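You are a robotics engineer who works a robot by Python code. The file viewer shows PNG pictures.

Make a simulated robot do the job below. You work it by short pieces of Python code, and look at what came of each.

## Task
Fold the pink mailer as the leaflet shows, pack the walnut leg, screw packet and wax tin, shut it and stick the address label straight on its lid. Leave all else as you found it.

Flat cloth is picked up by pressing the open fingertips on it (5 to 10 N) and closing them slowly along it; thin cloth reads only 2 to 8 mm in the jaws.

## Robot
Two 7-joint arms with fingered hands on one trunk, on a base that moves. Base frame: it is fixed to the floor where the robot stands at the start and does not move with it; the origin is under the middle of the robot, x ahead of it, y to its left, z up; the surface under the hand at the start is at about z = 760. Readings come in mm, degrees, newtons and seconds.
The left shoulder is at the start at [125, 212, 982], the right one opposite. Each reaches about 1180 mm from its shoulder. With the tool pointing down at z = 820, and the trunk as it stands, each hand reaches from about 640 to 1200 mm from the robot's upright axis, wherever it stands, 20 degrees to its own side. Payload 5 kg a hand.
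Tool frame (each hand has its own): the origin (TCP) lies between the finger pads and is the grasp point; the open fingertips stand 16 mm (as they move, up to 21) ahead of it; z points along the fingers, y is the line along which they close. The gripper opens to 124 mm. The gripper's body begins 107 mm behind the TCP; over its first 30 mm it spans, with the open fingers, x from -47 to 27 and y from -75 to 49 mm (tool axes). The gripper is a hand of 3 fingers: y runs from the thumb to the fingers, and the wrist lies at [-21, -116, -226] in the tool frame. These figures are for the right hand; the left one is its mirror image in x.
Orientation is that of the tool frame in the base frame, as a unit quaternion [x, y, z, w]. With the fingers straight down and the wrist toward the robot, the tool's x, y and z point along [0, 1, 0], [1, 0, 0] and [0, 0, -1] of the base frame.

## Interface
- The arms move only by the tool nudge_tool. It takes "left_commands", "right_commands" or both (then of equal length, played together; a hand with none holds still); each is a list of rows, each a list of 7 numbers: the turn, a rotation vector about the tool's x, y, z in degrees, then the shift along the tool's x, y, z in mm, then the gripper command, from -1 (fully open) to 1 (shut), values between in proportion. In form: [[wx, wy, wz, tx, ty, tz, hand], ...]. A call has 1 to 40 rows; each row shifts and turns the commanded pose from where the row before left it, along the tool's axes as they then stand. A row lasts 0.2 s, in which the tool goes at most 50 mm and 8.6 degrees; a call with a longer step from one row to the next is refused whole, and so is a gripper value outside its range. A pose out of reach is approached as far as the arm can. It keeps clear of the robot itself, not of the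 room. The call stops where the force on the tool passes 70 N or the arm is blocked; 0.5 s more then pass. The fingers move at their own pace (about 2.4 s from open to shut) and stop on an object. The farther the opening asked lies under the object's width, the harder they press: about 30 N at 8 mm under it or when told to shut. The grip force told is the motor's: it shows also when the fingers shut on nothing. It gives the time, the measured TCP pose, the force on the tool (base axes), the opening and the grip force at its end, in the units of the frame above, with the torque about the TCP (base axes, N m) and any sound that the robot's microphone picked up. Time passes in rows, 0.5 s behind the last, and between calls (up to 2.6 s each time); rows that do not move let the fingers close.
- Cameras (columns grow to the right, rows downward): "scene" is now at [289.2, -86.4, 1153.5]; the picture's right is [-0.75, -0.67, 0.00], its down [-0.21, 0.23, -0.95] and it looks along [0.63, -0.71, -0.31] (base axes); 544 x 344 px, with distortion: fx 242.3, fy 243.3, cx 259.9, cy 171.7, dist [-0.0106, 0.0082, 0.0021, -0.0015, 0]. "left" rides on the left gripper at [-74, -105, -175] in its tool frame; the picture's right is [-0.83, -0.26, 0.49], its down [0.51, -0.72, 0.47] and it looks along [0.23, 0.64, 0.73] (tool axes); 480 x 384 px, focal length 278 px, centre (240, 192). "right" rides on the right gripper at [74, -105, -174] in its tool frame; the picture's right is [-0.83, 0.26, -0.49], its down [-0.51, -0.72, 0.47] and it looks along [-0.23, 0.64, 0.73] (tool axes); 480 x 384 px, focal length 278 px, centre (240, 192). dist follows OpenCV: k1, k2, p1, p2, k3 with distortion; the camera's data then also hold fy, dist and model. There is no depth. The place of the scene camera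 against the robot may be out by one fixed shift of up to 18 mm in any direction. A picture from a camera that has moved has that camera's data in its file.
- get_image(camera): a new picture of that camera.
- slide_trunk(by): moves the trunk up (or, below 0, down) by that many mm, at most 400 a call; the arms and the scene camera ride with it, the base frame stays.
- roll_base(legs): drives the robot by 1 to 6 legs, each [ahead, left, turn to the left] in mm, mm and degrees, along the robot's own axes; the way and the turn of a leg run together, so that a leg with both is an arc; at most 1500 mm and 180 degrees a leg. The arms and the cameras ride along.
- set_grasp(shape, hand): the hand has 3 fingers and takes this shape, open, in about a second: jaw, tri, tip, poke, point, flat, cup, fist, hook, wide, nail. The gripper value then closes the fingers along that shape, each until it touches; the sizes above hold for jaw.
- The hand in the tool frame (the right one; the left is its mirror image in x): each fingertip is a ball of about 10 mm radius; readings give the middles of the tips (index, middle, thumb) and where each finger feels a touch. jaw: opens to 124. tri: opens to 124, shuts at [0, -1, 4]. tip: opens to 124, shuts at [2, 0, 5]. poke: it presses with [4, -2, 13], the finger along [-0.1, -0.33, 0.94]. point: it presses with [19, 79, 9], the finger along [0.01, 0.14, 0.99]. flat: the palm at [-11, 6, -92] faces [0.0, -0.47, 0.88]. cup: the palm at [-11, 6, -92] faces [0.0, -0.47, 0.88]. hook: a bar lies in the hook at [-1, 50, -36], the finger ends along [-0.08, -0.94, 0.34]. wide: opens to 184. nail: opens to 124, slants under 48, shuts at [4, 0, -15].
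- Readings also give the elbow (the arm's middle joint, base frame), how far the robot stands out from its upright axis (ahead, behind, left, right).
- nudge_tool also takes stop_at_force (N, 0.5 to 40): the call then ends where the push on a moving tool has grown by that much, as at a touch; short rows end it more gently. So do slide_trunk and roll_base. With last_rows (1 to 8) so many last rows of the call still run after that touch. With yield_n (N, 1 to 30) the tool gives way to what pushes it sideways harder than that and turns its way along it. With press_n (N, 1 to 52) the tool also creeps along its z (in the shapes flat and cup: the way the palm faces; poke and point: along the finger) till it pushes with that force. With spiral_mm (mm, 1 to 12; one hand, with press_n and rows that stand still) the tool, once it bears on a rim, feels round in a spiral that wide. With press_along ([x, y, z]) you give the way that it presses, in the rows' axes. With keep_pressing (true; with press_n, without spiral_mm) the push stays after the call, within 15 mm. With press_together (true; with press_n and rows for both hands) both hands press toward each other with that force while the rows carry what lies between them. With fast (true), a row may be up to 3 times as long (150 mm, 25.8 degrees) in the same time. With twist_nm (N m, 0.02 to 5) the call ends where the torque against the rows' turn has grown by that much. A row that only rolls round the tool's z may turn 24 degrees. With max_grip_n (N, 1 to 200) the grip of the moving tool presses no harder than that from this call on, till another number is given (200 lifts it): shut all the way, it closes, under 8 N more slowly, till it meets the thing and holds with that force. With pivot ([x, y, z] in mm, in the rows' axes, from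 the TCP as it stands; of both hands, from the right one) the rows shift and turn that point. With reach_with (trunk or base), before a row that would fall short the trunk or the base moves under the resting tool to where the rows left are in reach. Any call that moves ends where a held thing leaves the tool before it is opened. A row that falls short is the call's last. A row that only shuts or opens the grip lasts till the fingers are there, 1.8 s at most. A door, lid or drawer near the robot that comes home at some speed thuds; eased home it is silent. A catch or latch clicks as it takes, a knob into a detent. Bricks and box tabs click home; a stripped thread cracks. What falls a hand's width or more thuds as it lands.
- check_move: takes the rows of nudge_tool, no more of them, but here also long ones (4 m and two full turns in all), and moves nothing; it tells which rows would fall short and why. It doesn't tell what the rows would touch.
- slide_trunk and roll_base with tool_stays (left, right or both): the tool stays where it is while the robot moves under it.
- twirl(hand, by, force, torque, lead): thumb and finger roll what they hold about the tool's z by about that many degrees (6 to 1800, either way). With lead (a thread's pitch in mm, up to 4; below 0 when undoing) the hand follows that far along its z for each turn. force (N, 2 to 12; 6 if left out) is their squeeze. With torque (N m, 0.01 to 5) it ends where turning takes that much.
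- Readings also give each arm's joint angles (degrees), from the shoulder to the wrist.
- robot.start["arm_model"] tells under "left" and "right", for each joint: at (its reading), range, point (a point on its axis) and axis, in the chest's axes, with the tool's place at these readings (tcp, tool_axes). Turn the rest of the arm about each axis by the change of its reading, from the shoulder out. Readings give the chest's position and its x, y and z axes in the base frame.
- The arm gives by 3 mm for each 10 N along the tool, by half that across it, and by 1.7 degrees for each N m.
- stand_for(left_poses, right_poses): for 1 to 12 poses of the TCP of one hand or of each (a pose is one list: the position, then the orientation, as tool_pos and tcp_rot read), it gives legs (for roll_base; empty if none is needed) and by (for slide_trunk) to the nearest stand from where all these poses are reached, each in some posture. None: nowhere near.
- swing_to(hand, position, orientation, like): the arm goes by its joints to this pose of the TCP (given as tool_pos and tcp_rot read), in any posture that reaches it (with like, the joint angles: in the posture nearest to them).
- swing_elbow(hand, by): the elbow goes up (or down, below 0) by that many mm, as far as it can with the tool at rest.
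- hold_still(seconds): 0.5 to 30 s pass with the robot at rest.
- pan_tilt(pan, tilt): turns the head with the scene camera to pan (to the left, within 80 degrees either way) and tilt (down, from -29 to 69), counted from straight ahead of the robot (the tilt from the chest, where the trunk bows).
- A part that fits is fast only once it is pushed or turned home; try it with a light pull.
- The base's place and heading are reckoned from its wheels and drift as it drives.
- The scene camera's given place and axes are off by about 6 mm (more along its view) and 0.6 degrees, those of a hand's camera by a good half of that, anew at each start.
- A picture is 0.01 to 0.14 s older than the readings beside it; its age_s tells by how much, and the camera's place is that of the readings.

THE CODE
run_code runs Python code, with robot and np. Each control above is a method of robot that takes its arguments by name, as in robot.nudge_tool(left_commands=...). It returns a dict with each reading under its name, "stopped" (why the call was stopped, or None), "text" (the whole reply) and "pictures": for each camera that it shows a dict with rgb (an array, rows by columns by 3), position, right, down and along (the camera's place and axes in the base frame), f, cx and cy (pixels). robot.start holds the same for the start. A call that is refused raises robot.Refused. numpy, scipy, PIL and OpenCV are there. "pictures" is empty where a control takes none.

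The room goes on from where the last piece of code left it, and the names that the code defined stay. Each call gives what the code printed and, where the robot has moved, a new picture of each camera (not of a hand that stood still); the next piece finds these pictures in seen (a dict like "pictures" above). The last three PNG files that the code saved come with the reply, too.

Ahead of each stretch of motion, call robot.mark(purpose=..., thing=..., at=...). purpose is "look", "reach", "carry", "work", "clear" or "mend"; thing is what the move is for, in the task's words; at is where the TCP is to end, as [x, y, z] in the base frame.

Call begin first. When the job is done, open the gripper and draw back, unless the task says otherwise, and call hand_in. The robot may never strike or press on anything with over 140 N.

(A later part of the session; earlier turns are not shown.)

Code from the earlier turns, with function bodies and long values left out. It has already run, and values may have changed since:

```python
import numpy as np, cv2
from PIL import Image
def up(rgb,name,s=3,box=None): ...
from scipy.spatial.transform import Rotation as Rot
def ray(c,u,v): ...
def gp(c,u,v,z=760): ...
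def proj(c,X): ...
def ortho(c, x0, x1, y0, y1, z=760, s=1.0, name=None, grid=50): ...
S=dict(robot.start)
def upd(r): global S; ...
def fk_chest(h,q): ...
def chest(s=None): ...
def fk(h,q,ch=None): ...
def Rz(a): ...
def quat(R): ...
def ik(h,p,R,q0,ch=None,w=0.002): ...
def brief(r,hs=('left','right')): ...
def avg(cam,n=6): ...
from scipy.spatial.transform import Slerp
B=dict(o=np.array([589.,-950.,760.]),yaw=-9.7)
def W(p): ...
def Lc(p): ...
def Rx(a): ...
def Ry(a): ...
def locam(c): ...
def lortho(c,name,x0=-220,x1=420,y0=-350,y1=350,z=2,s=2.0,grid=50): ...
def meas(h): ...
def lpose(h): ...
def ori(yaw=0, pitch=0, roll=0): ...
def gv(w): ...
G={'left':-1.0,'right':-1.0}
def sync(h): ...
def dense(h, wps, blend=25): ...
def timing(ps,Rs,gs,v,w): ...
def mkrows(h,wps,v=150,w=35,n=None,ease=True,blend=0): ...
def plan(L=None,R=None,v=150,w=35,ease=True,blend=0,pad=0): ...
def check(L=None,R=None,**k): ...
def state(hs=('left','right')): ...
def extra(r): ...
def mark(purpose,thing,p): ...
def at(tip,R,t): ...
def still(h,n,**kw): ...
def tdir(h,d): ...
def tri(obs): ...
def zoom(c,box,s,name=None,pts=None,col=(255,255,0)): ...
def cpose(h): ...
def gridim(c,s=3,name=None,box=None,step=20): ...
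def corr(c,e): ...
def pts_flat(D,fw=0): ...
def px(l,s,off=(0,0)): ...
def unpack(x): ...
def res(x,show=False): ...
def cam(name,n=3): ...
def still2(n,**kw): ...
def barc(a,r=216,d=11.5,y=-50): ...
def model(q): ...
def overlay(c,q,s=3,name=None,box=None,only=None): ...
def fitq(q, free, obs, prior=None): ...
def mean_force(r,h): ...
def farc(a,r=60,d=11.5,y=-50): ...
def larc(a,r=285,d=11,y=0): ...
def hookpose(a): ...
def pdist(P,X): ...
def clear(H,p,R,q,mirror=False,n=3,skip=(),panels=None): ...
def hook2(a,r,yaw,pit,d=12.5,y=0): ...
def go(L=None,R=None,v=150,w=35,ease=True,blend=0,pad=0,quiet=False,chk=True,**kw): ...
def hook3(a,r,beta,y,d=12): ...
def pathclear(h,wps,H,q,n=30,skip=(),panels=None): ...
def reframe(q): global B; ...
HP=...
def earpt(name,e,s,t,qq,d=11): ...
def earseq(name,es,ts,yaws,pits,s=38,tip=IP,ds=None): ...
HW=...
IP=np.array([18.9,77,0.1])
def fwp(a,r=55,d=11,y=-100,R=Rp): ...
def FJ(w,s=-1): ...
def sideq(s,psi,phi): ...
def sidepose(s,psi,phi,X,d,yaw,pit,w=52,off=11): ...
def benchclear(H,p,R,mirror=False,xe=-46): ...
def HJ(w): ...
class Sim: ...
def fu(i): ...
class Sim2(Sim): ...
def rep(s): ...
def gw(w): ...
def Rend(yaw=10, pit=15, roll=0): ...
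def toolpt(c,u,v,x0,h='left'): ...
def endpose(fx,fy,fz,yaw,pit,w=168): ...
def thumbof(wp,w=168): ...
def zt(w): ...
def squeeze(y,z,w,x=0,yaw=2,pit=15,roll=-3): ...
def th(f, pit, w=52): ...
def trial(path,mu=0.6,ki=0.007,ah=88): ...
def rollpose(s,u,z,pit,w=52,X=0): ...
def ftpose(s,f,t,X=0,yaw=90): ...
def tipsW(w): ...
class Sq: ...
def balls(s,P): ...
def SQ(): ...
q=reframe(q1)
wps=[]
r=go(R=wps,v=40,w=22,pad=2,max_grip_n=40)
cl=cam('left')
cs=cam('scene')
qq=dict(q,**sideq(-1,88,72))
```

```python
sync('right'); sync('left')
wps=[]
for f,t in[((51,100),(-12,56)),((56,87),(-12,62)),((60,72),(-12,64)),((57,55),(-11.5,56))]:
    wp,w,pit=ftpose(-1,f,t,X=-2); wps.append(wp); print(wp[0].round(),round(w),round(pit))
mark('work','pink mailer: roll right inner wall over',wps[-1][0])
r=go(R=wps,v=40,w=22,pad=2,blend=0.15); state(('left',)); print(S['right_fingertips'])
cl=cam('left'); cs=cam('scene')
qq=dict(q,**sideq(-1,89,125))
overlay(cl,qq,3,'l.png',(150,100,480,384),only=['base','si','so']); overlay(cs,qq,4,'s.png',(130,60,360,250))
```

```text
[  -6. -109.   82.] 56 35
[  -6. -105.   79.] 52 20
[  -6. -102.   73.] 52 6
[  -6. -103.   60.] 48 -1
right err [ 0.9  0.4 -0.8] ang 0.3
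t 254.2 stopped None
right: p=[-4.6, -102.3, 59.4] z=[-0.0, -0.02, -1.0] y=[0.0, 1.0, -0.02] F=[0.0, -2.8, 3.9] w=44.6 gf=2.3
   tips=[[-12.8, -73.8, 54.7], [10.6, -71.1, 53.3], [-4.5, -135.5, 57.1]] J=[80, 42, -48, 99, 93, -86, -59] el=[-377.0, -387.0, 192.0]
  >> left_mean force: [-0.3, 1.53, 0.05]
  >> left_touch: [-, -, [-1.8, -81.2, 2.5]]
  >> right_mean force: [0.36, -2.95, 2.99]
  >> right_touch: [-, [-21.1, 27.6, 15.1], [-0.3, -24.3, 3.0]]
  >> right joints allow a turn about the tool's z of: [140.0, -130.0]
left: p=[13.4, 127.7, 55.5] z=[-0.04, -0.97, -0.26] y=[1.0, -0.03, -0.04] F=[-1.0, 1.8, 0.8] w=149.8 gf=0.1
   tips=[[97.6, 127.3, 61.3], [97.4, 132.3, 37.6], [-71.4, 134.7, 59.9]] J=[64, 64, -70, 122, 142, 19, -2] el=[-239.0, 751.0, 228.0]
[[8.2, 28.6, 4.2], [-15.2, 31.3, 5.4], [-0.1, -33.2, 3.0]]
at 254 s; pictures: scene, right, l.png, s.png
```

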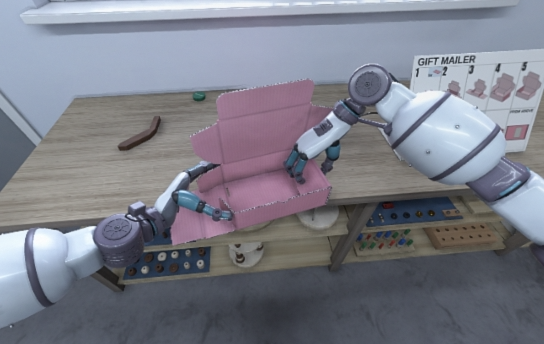

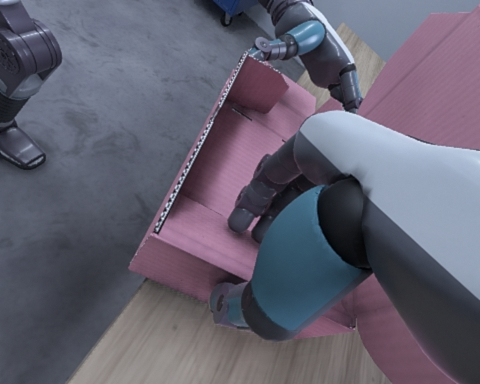

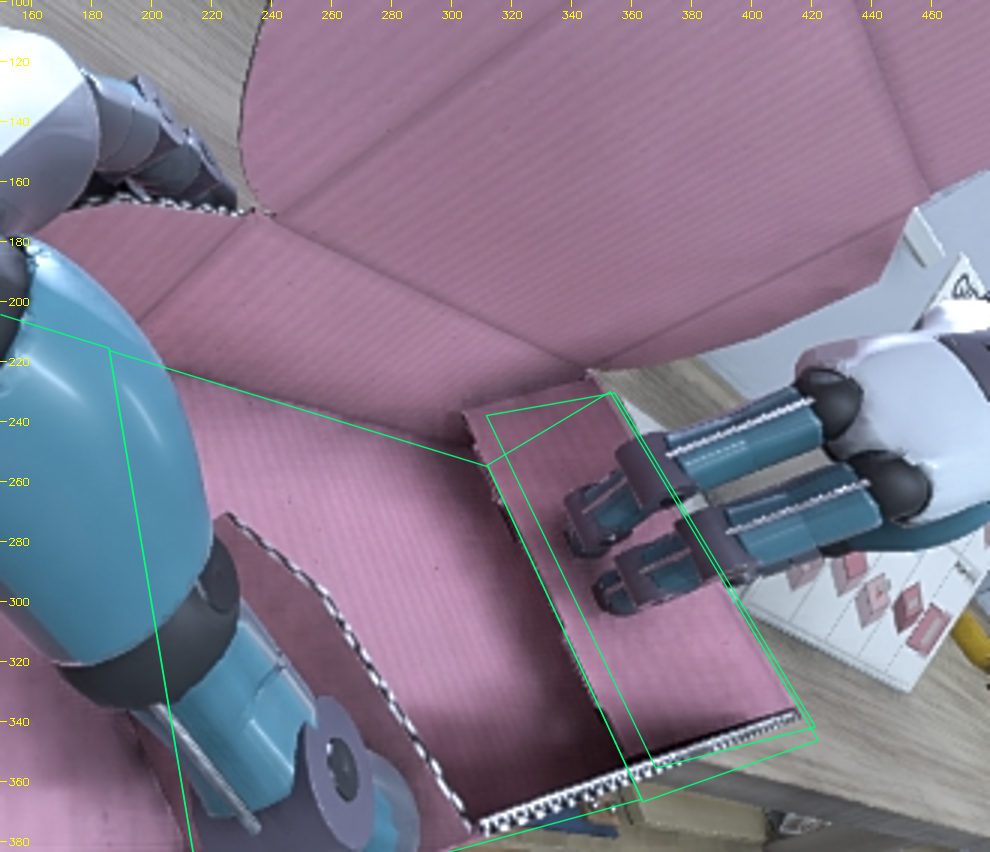

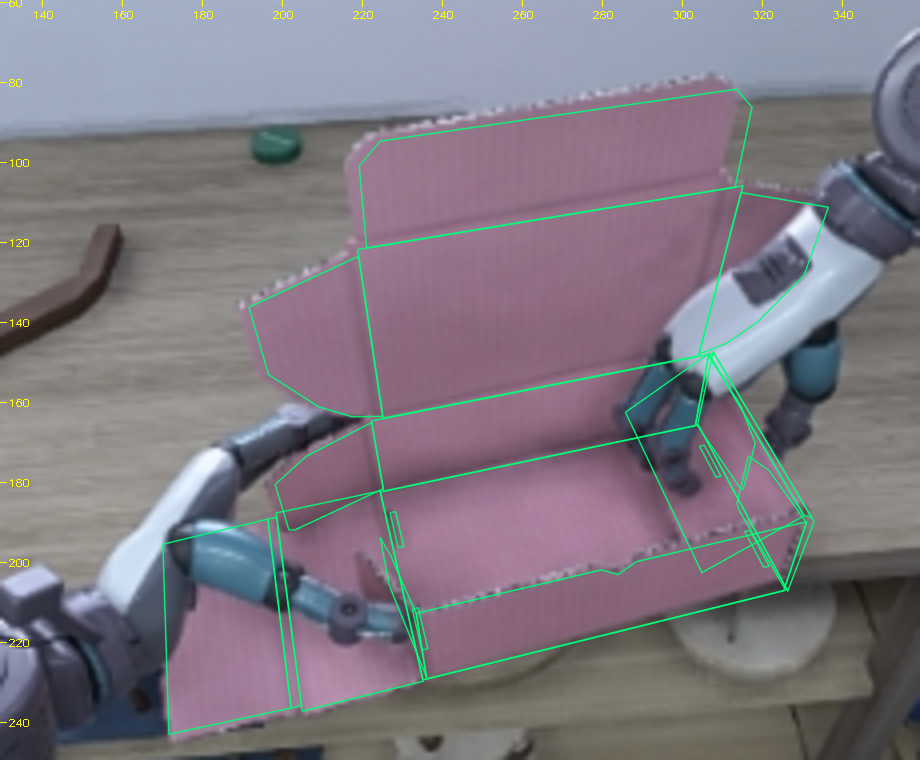

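```python
wps=[]
for f,t in[((46,41),(-10,43)),((34,31),(-10,32)),((24,28),(-10,28)),((16,27),(-9.5,27))]:
    wp,w,pit=ftpose(-1,f,t,X=1); wps.append(wp); print(wp[0].round(),round(w),round(pit))
mark('work','pink mailer: lock right inner wall',wps[-1][0])
r=go(R=wps,v=22,w=22,pad=4,blend=0.15); state(('left',)); print(S['right_fingertips'])
cl=cam('left'); cs=cam('scene')
gridim(cl,4,'l.png',(240,170,460,384)); gridim(cs,6,'s.png',(200,120,360,235))
```

```text
[  -3. -107.   47.] 35 -2
[  -3. -113.   36.] 23 -1
[  -3. -118.   33.] 13 0
[  -3. -122.   32.] 5 0
right err [0.6 3.5 4.6] ang 0.3
t 257.5 stopped None
right: p=[-1.9, -118.8, 36.3] z=[0.0, 0.0, -1.0] y=[-0.01, 1.0, 0.0] F=[0.2, 2.7, 12.8] w=26.6 gf=27.0
   tips=[[-9.8, -100.2, 33.3], [12.6, -97.4, 33.6], [-2.1, -136.8, 34.8]] J=[79, 42, -49, 97, 94, -85, -63] el=[-388.0, -390.0, 189.0]
  >> left_mean force: [-0.72, 0.94, -0.89]
  >> left_touch: [-, -, [-5.1, -79.2, 1.9]]
  >> right_mean force: [0.04, 3.18, 13.03]
  >> right_touch: [[8.7, 12.9, 6.5], [-16.5, 14.1, 6.9], [1.0, -10.7, 1.9]]
  >> right joints allow a turn about the tool's z of: [140.0, -130.0]
left: p=[13.2, 127.4, 55.7] z=[-0.03, -0.97, -0.26] y=[1.0, -0.02, -0.04] F=[-0.6, 0.6, -1.2] w=149.8 gf=0.1
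   tips=[[97.4, 127.0, 61.7], [97.2, 132.1, 38.0], [-71.1, 134.0, 62.8]] J=[64, 64, -70, 122, 142, 19, -2] el=[-241.0, 750.0, 227.0]
[[7.8, 18.6, 3.0], [-14.7, 21.3, 2.7], [0.3, -18.0, 1.5]]
at 258 s; pictures: scene, right, l.png, s.png
```

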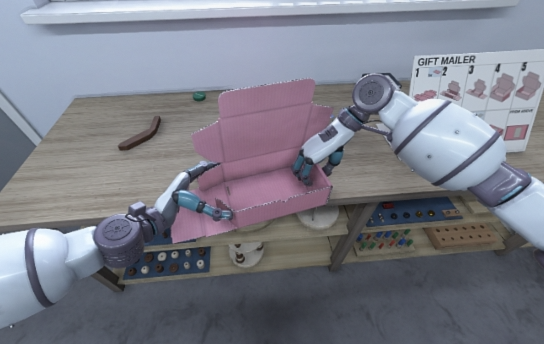

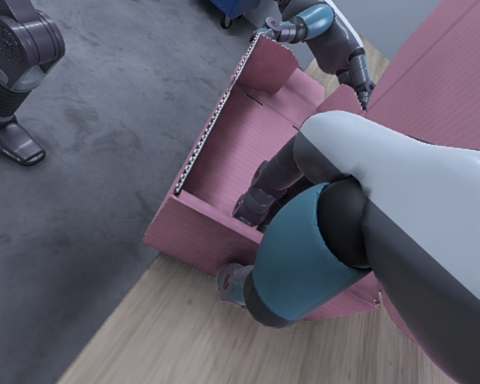

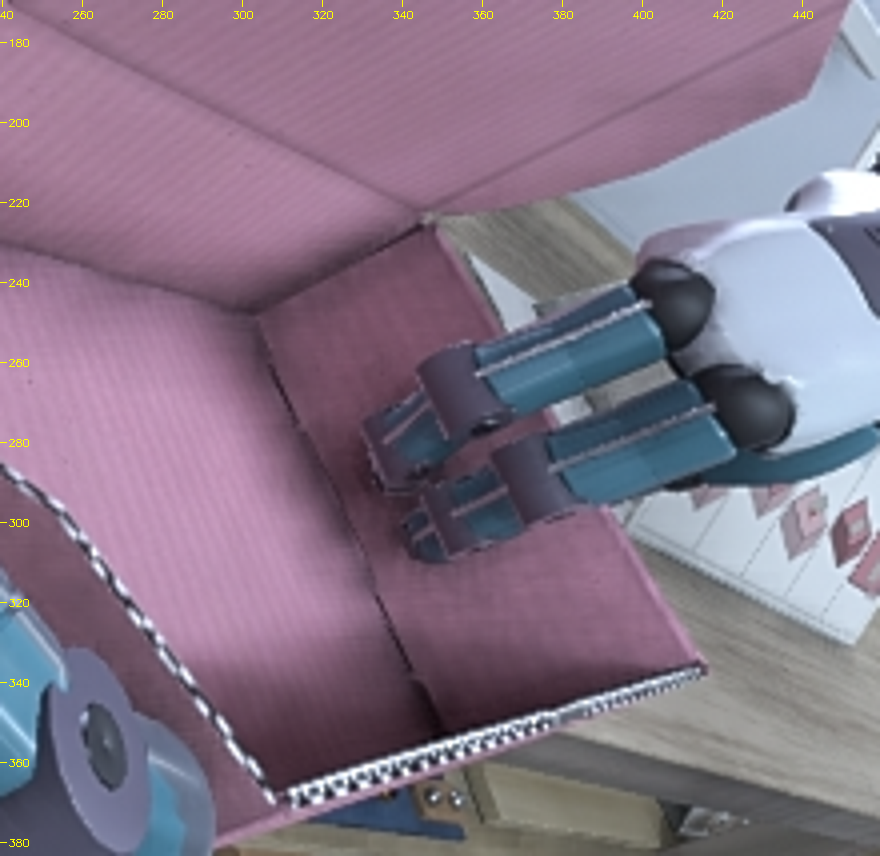

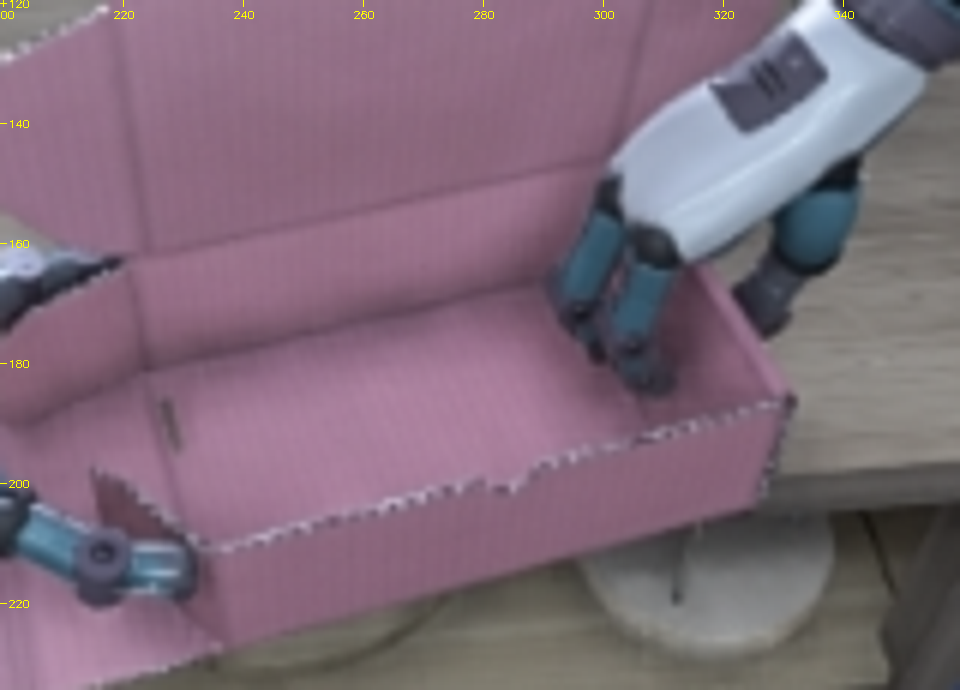

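```python
cr=cam('right',5); cl=cam('left',6)
im=gridim(cl,8,None,(285,215,425,370)); Image.fromarray(np.clip(im.astype(float)*1.35,0,255).astype(np.uint8)).save('l.png')
gridim(cr,4,'r.png',(130,130,400,340))
obsL={('siR',2):(304,249),('soR',2):(348,223.5),('fw',6):(415,337),('fw',2):(309,370),('lid',0):(345,224)}
obsS={('base',2):(224,181),('fw',2):(234,211),('fw',6):(330,186.5),('base',0):(325.5,204),('base',3):(236,227.5)}
obsR={('soR',3):(169,194),('soR',0):(144,243)}
q1=fitq(dict(q,**sideq(-1,90,162)),['x','y','yaw','fw','bw','soR','siR'],[(cl,obsL),(cs,obsS),(cr,obsR)])
M=model(q1)[0]
for k in('soR','stR','siR'): print(k,M[k].round(1).tolist())
```

```text
res [ 1.6 -1.5  0.6  0.1  0.5 -0.3  0.9 -0.7  0.8 -0.4 -0.8  1.3  0.5  1.9
  0.5  0.9 -0.4 -0.3 -0.2  1.2  3.1  0.3 -1.1 -7. ]
{'bw': 92.0, 'lid': 6.2, 'fw': 88.6, 'x': 5.4, 'yaw': 2.0, 'y': 1.3, 'ebR': 84.9, 'ebL': 17.5, 'efR': 92.1, 'soR': 86.8, 'stR': 81.0, 'siR': 85.9, 'z': 0, 'efL': 81.8}
soR [[-70.2, -126.9, 1.0], [89.7, -121.3, 1.0], [89.9, -125.6, 76.9], [-70.0, -131.2, 76.9]]
stR [[-66.0, -131.0, 76.9], [85.9, -125.7, 76.9], [85.7, -119.6, 78.2], [-66.2, -124.9, 78.2]]
siR [[-66.2, -124.9, 78.2], [85.7, -119.6, 78.2], [82.4, -99.0, 7.7], [-64.5, -104.2, 7.7]]
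at 258 s; pictures: l.png, r.png
```

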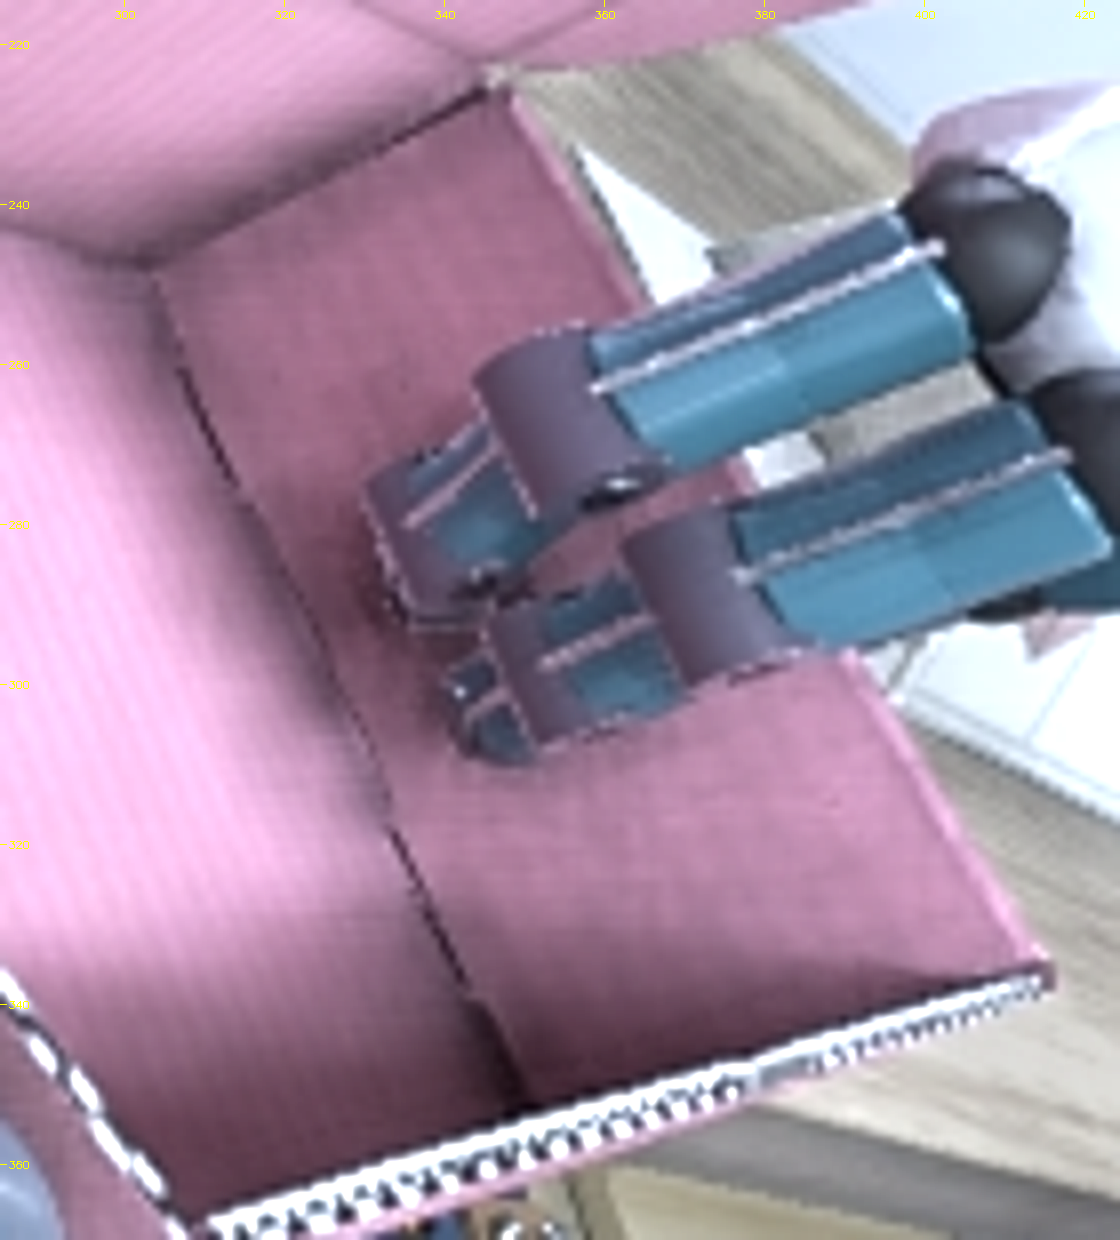

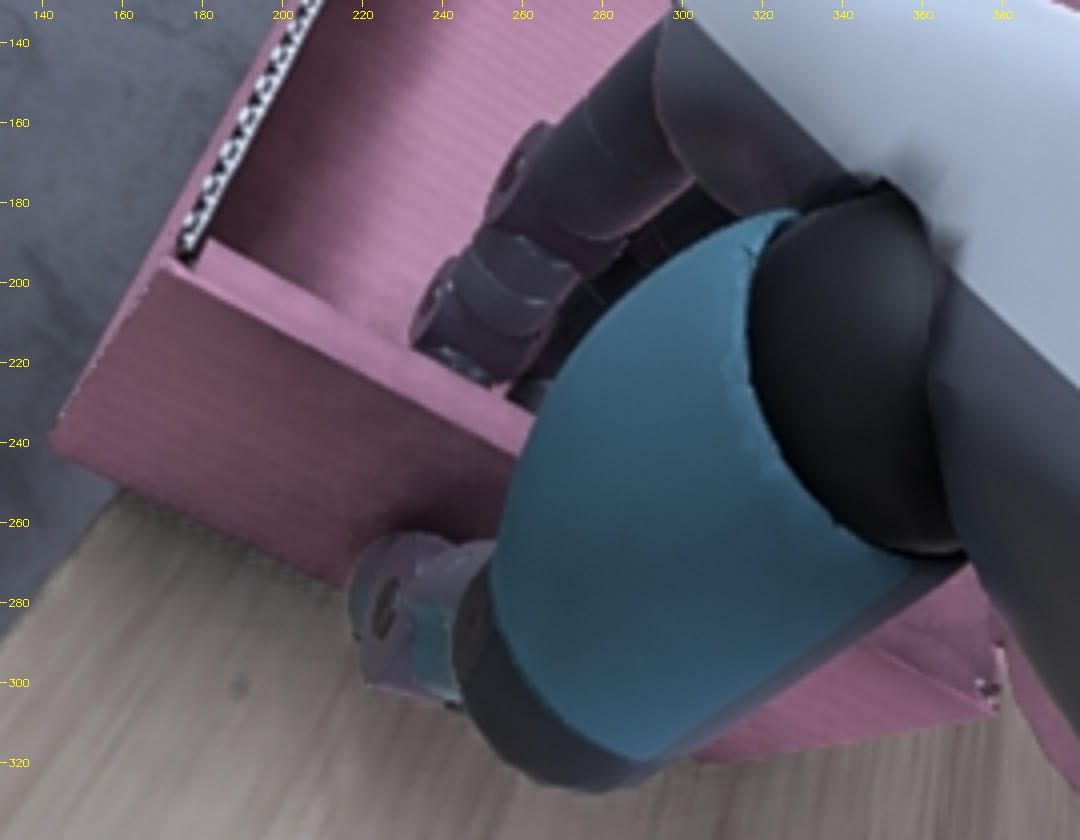

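```python
q=reframe(q1); sync('right'); state(('right',))
R=ori(90,0)
mark('work','pink mailer: lock right inner wall',[0,-113,19])
r=go(R=[([-2,-115,34],R,gv(34)),([-2,-113,19],R,gv(36))],v=22,w=15,pad=1,max_grip_n=200)
G['right']=1.0
r=still('right',4,max_grip_n=200); print(S['right_fingertips']); state(('left',))
cl=cam('left',4); im=gridim(cl,6,None,(270,200,440,380)); Image.fromarray(np.clip(im.astype(float)*1.35,0,255).astype(np.uint8)).save('l.png')
```

```text
right: p=[-11.5, -119.8, 36.3] z=[0.0, 0.0, -1.0] y=[0.03, 1.0, 0.0] F=[0.3, 2.7, 12.8] w=26.6 gf=27.0
   tips=[[-18.8, -100.9, 33.3], [3.8, -98.9, 33.6], [-12.4, -137.7, 34.8]] J=[79, 42, -49, 97, 94, -85, -63] el=[-407.0, -378.0, 189.0]
right err [-0.6 -2.4 -4.4] ang 0.3
t 260.1 stopped None
right: p=[-2.6, -115.4, 14.6] z=[-0.0, -0.0, -1.0] y=[0.01, 1.0, -0.0] F=[-2.8, -1.3, 8.6] w=33.1 gf=0.0
   tips=[[-10.9, -98.8, 12.0], [12.5, -93.3, 12.0], [-2.6, -138.7, 12.9]] J=[78, 41, -50, 94, 93, -85, -66] el=[-397.0, -370.0, 183.0]
  >> left_touch: [-, -, [-5.2, -80.6, 1.1]]
  >> right_touch: [[12.7, 16.2, 12.9], -, [0.7, -12.6, 1.5]]
  >> right joints allow a turn about the tool's z of: [150.0, -130.0]
  >> heard: click, click
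t 261.4 stopped None
right: p=[-2.3, -112.9, 20.1] z=[-0.0, 0.01, -1.0] y=[0.01, 1.0, 0.01] F=[0.7, 4.7, 15.0] w=13.8 gf=0.1
   tips=[[-11.3, -101.3, 14.3], [13.1, -102.1, 15.3], [-2.2, -140.4, 15.9]] J=[79, 41, -49, 94, 94, -85, -65] el=[-396.0, -366.0, 182.0]
  >> left_mean force: [-0.19, 0.7, -0.69]
  >> left_touch: [-, -, [-5.1, -78.0, 1.9]]
  >> right_mean force: [-1.61, 1.27, 11.76]
  >> right_touch: [[13.5, 14.0, 17.1], -, -]
  >> right joints allow a turn about the tool's z of: [150.0, -130.0]
[[9.1, 11.5, 5.9], [-15.3, 10.9, 4.9], [-0.3, -27.5, 4.0]]
left: p=[12.2, 125.9, 55.8] z=[-0.07, -0.96, -0.26] y=[1.0, -0.06, -0.04] F=[-0.9, 0.9, -0.2] w=149.8 gf=0.0
   tips=[[96.3, 122.7, 61.9], [96.3, 127.8, 38.2], [-71.8, 135.4, 62.9]] J=[64, 64, -70, 122, 142, 19, -2] el=[-218.0, 759.0, 226.0]
at 262 s; pictures: scene, right, l.png
```

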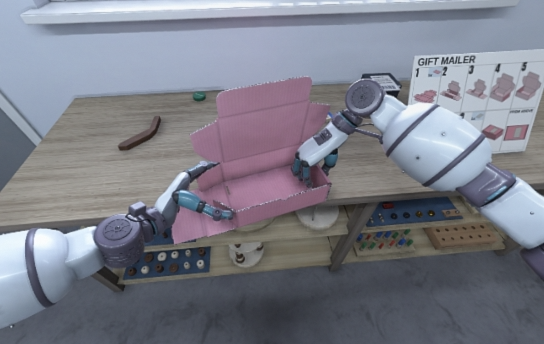

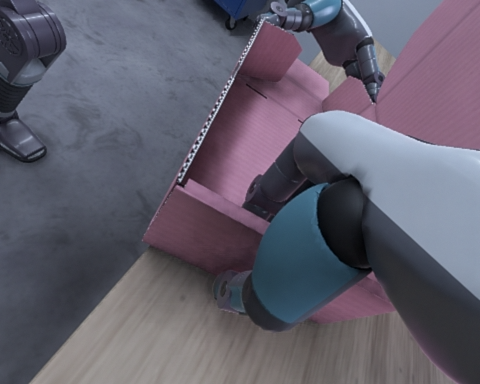

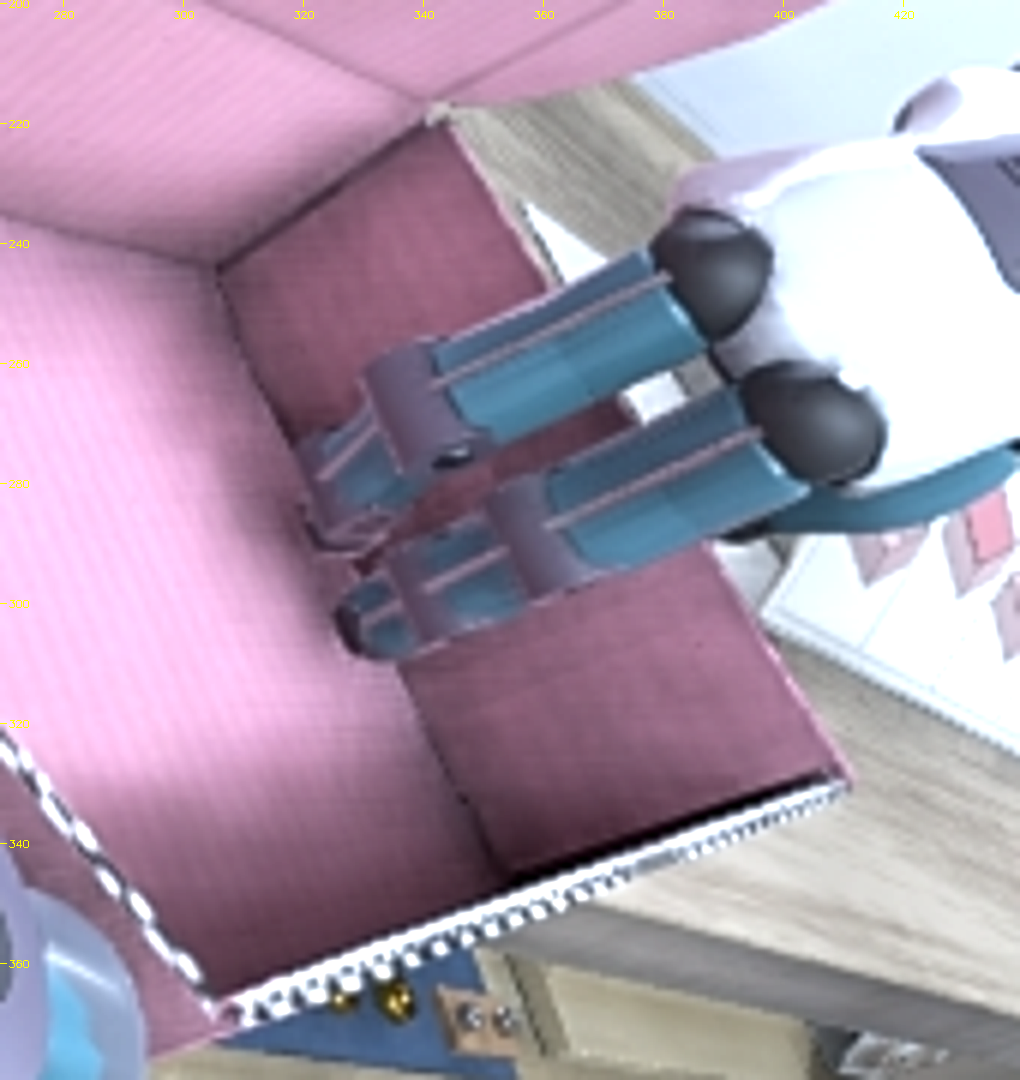

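```python
print(HP); print(IP)
cs=cam('scene',4); cr=cam('right'); cl=cam('left')
gridim(cs,5,'s.png',(160,70,350,250)); gridim(cl,3,'l.png',(170,100,480,384))
```

```text
{'palm': ((-5, 10, -110), 30), 'palm2': ((-10, -40, -140), 35), 'wb': ((-15, -85, -170), 40), 'wr': ((-21, -116, -226), 60), 'cam': ((74, -105, -174), 25), 'stalk': ((35, -100, -175), 12), 'it': (array([19.6, 80. , -1.1]), 10), 'i1': ((18, 77, -22), 11), 'i2': ((16, 70, -48), 13), 'i3': ((12, 56, -70), 13), 'imcp': ((8, 42, -90), 15), 'mmcp': ((-17, 42, -90), 15), 'mpip': ((-15, 42, -40), 13), 'mdip': ((-14, 10, -42), 11), 'tt': ((24.6, 40, -33), 11), 'tk': ((24, 10, -38), 14), 'tm': ((20, -12, -55), 15), 'tp1': ((12, -28, -78), 22), 'tp2': ((0, -45, -105), 22)}
[18.9 77.   0.1]
at 262 s; pictures: s.png, l.png
```

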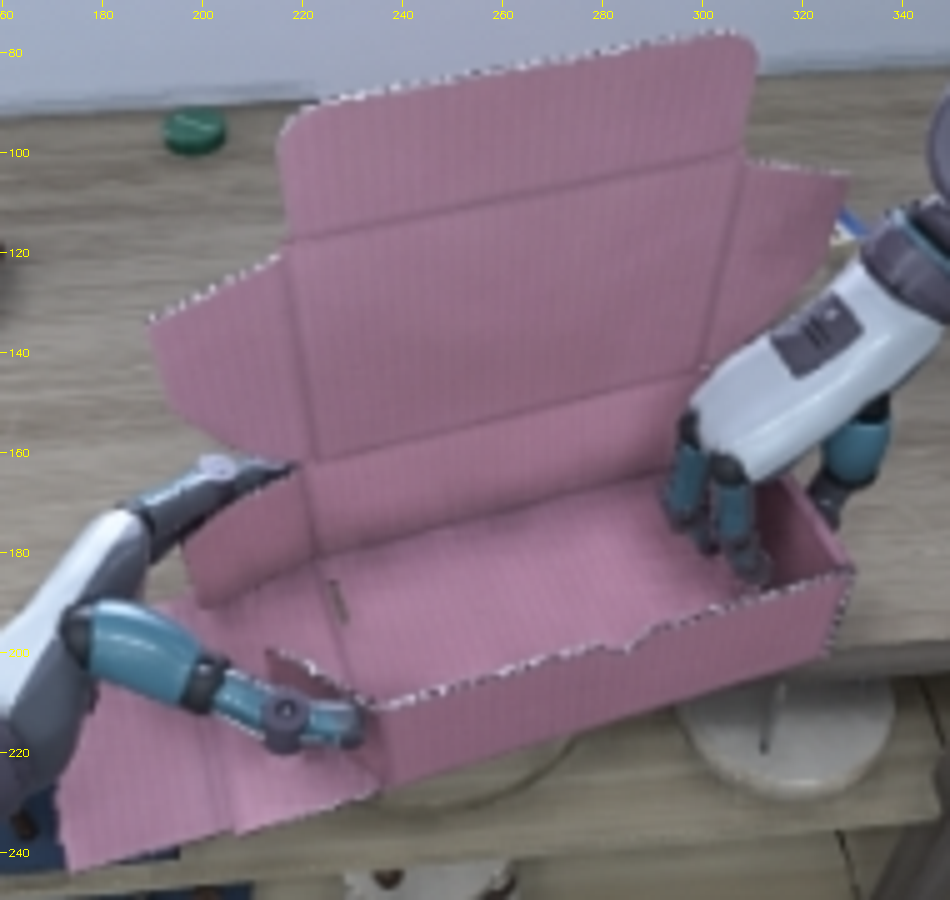

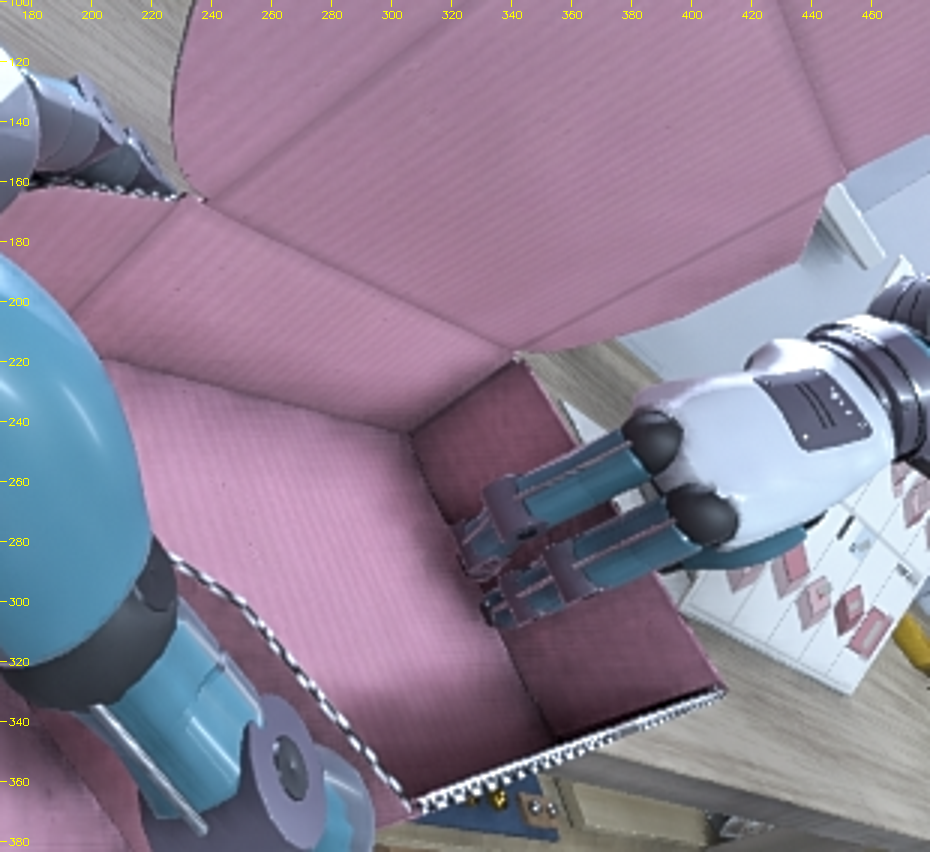

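```python
obsL={('siR',2):(306,244),('soR',2):(344,218),('fw',6):(411,330),('fw',2):(306,368),('lid',0):(340,217),('lid',1):(238,167),('lid',3):(452,158),('efL',4):(250,300),('ebL',5):(232,165)}
obsS={('base',2):(223,181),('fw',2):(233.5,211),('fw',6):(329,183),('base',0):(325,200),('base',3):(236.5,227),('lid',2):(216.5,118),('lid',3):(308.5,100),('efL',3):(212.5,199.5),('ebL',1):(200,191),('siL',2):None}
obsS.pop(('siL',2))
q1=fitq(dict(q,soR=90,stR=90,siR=90,efR=90,ebR=90,efL=55),['x','y','yaw','fw','bw','lid','efL','ebL'],[(cl,obsL),(cs,obsS)])
q=reframe(q1); print(B); state()
B0=dict(o=np.array([442.3,-930.4,760.3]),yaw=-4.8)
def L0(p): return Lc(B0['o']+Rz(B0['yaw'])@np.array(p,float))
print('bench edge',L0([-46,-200,0]).round(),L0([-46,0,0]).round(),L0([-46,280,0]).round())
qe=dict(q,fw=87,bw=87,lid=7,efL=39,ebL=8)
IPL=IP*[-1,1,1]
def earseqL(name,es,ts,yaws,pits,qq,s=40,rolls=None):
    out=[]
    for i,(e,t,y_,p_) in enumerate(zip(es,ts,yaws,pits)):
        R=ori(-y_,p_,0 if rolls is None else rolls[i]); out.append((at(earpt(name,e,s,t,qq),R,IPL),R))
    return out
eb=[-8,15,40,65,90,115,138,158]
WB=earseqL('ebL',eb,np.linspace(64,54,8),np.linspace(62,45,8),np.linspace(10,4,8),qe)
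for e,(p,R) in zip(eb,WB): print(e,(p+R@IPL).round(),clear(HP,p,R,dict(qe,ebL=max(e,8)),mirror=True,skip=('it',)))
ef=[24,45,68,90,115,138,156]
WF=earseqL('efL',ef,np.linspace(58,54,7),np.linspace(62,92,7),np.linspace(10,4,7),qe)
for e,(p,R) in zip(ef,WF): print(e,(p+R@IPL).round(),clear(HP,p,R,dict(qe,ebL=82,efL=max(e,39)),mirror=True,skip=('it',)))
```

```text
res [-0.3  0.7  0.1 -0.8  1.2 -0.2  3.6 -1.5  2.   0.   0.  -0.3  0.2 -1.
  0.4 -0.3 -1.5  0.2 -1.   0.7  1.3  1.1  0.3  1.6 -1.1  0.6 -0.5  0.4
 -1.   1.4  0.2  0.6 -0.6  1.   0.4 -0.2]
{'bw': 90.9, 'lid': 3.5, 'fw': 87.5, 'x': 6.6, 'yaw': 1.5, 'y': -0.3, 'ebR': 90, 'ebL': 12.8, 'efR': 90, 'soR': 90, 'stR': 90, 'siR': 90, 'z': 0, 'efL': 53.8}
{'o': array([ 434.69729727, -959.6007534 ,  760.3       ]), 'yaw': 8.8}
left: p=[8.9, 126.0, 55.8] z=[-0.09, -0.96, -0.26] y=[1.0, -0.08, -0.04] F=[-0.9, 0.9, -0.2] w=149.8 gf=0.0
   tips=[[92.9, 120.6, 61.9], [93.0, 125.7, 38.2], [-74.8, 137.7, 62.9]] J=[64, 64, -70, 122, 142, 19, -2] el=[-205.0, 764.0, 226.0]
right: p=[-11.8, -112.3, 20.1] z=[-0.0, 0.01, -1.0] y=[0.03, 1.0, 0.01] F=[0.8, 4.7, 15.0] w=13.8 gf=0.1
   tips=[[-20.5, -100.5, 14.3], [3.8, -101.9, 15.3], [-12.4, -139.8, 15.9]] J=[79, 41, -49, 94, 94, -85, -65] el=[-412.0, -355.0, 182.0]
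bench edge [ -80. -156.    0.] [-33.  39.   0.] [ 33. 311.   0.]
-8 [101. 185.  40.] [(13, 'tt', 'ebL'), (15, 'i1', 'ebL'), (21, 'i2', 'ebL')]
15 [ 76. 186.  41.] [(-2, 'i1', 'ebL'), (15, 'i2', 'ebL'), (18, 'tt', 'ebL')]
40 [ 50. 177.  43.] [(0, 'i1', 'ebL'), (16, 'i2', 'ebL'), (21, 'tt', 'ebL')]
65 [ 32. 158.  44.] [(1, 'i1', 'ebL'), (18, 'i2', 'ebL'), (26, 'tt', 'ebL')]
90 [ 23. 134.  44.] [(2, 'i1', 'ebL'), (4, 'tk', 'efL'), (18, 'i2', 'ebL')]
115 [ 25. 109.  44.] [(2, 'i1', 'ebL'), (9, 'tk', 'efL'), (10, 'tm', 'efL')]
138 [36. 89. 43.] [(2, 'i1', 'ebL'), (14, 'tm', 'efL'), (16, 'i2', 'ebL')]
158 [51. 77. 43.] [(1, 'i1', 'ebL'), (14, 'i2', 'ebL'), (16, 'mmcp', 'duL')]
24 [-68. 180.  42.] [(16, 'i1', 'efL'), (28, 'i2', 'efL'), (45, 'mpip', 'efL')]
45 [-48. 171.  43.] [(1, 'i1', 'efL'), (18, 'i2', 'efL'), (36, 'mpip', 'efL')]
68 [-33. 154.  43.] [(2, 'i1', 'efL'), (18, 'i2', 'efL'), (40, 'tt', 'efL')]
90 [-25. 134.  44.] [(2, 'i1', 'efL'), (17, 'i2', 'efL'), (37, 'mpip', 'ebL')]
115 [-26. 110.  44.] [(2, 'i1', 'efL'), (14, 'mpip', 'ebL'), (16, 'i2', 'efL')]
138 [-36.  90.  43.] [(2, 'i1', 'efL'), (9, 'mpip', 'ebL'), (14, 'i2', 'efL')]
156 [-49.  78.  43.] [(2, 'i1', 'efL'), (13, 'tt', 'efL'), (13, 'i2', 'efL')]
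at 262 s; pictures: none, as the robot has not moved
```

```python
sync('left'); sync('right')
p0,R0=lpose('left'); sl=Slerp([0,1],Rot.from_matrix([R0,WB[0][1]]))
wA=[(p0+[2,14,0],R0,gw(172)),(p0+[8,75,10],sl(0.05).as_matrix(),gw(172)),([25,262,85],sl(0.5).as_matrix(),gw(172))]
pathclear('left',wA,HW,dict(qe,efL=45),n=12)
wC=[(WB[0][0]+[0,18,28],WB[0][1],-1)]
print(WB[0][0])
Rr=ori(90,-3); Pr=at([0,-20,19],Rr,FJ(124,-1)); print(Pr,clear(HJ(124),Pr-[0,0,7],Rr,qe,n=4))
check(L=wA+wC+[(p,R,-1) for p,R in WB],v=200,w=40)
```

```text
0.0:-2tk/efL L578 z31 | 0.7:3tk/efL L587 z31 | 1.2:12tk/efL L601 z34 | 1.5:26tk/efL L620 z39 | 1.8:36it/ebL L639 z44 | 2.1:42mt/ebL L651 z51 | 2.2:46mt/ebL L654 z59 | 2.4:50it/duL L657 z59 | 2.5:47it/duL L659 z59 | 2.7:44it/duL L661 z60 | 2.8:41it/duL L663 z62 | 3.0:39it/duL L665 z64
[ 81.94576635 260.68868694  26.63649913]
[ -3.5        -91.95493637  27.47744845] [(0, 'mt', 'base'), (0, 'it', 'base'), (12, 'tp1', 'stR'), (15, 'i1', 'base')]
21 rows: every row is in reach
left fingertips at the last pose, as now bent (base frame): [[486.0, -871.0, 807.0], [500.0, -852.0, 806.0], [353.0, -767.0, 796.0]]
at 262 s; pictures: scene
```

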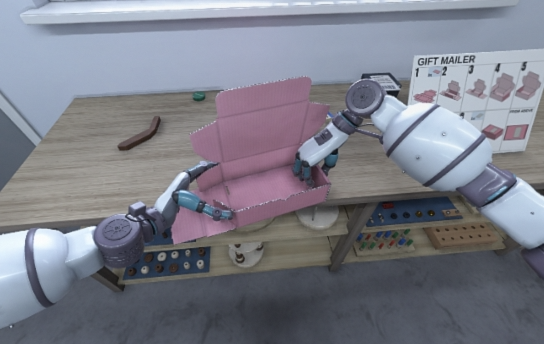

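```python
mark('clear','pink mailer',wA[-1][0])
r=go(L=wA,v=140,w=38,blend=0.25,quiet=True)
upd(robot.set_grasp(shape='point',hand='left')); G['left']=-1; sync('left')
p1,R1=lpose('right'); G['right']=gv(20)
wR=[(p1+[2,0,5],R1,gv(40)),(Pr+[0,0,2],Rr,-1)]
mark('reach','pink mailer: back left ear',wC[0][0])
r=go(L=wC,R=wR,v=120,w=38,pad=3,quiet=True); state()
sync('right')
cl=cam('left'); cs=cam('scene'); cr=cam('right')
overlay(cl,qe,2,'l.png'); overlay(cs,qe,4,'s.png',(130,60,360,250)); overlay(cr,qe,2,'r.png')
```

```text
>> right_touch: [[10.1, -1.8, 7.6], [-15.3, -2.8, 3.0], [0.8, -12.7, 3.0]]
  >> left joints allow a turn about the tool's z of: [0.0, 0.0]
  >> left_mean force: [-0.05, -0.04, 0.21]
  >> right_mean force: [0.11, -0.23, 1.01]
  >> right_touch: [-, [-10.8, 78.3, 15.6], -]
  >> left joints allow a turn about the tool's z of: [0.0, 0.0]
  >> right joints allow a turn about the tool's z of: [140.0, -130.0]
left: p=[82.4, 277.5, 56.5] z=[0.08, -0.15, -0.98] y=[0.47, -0.87, 0.17] F=[0.5, 0.4, -0.2] w=0.0 gf=0.0
   tips=[[102.1, 200.9, 70.5], [85.2, 302.1, 123.3], [76.4, 239.5, 95.3]] J=[128, 73, -120, 120, 70, -22, 12] el=[-163.0, 783.0, 428.0]
right: p=[-3.3, -94.1, 21.4] z=[0.0, -0.06, -1.0] y=[-0.0, 1.0, -0.06] F=[-0.8, -0.4, 1.6] w=117.5 gf=0.1
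   tips=[[-11.8, -23.4, 13.6], [11.5, -19.5, 12.4], [-2.8, -166.7, 24.1]] J=[80, 38, -52, 95, 90, -87, -64] el=[-391.0, -350.0, 184.0]
at 274 s; pictures: scene, right, left, l.png, s.png, r.png
```

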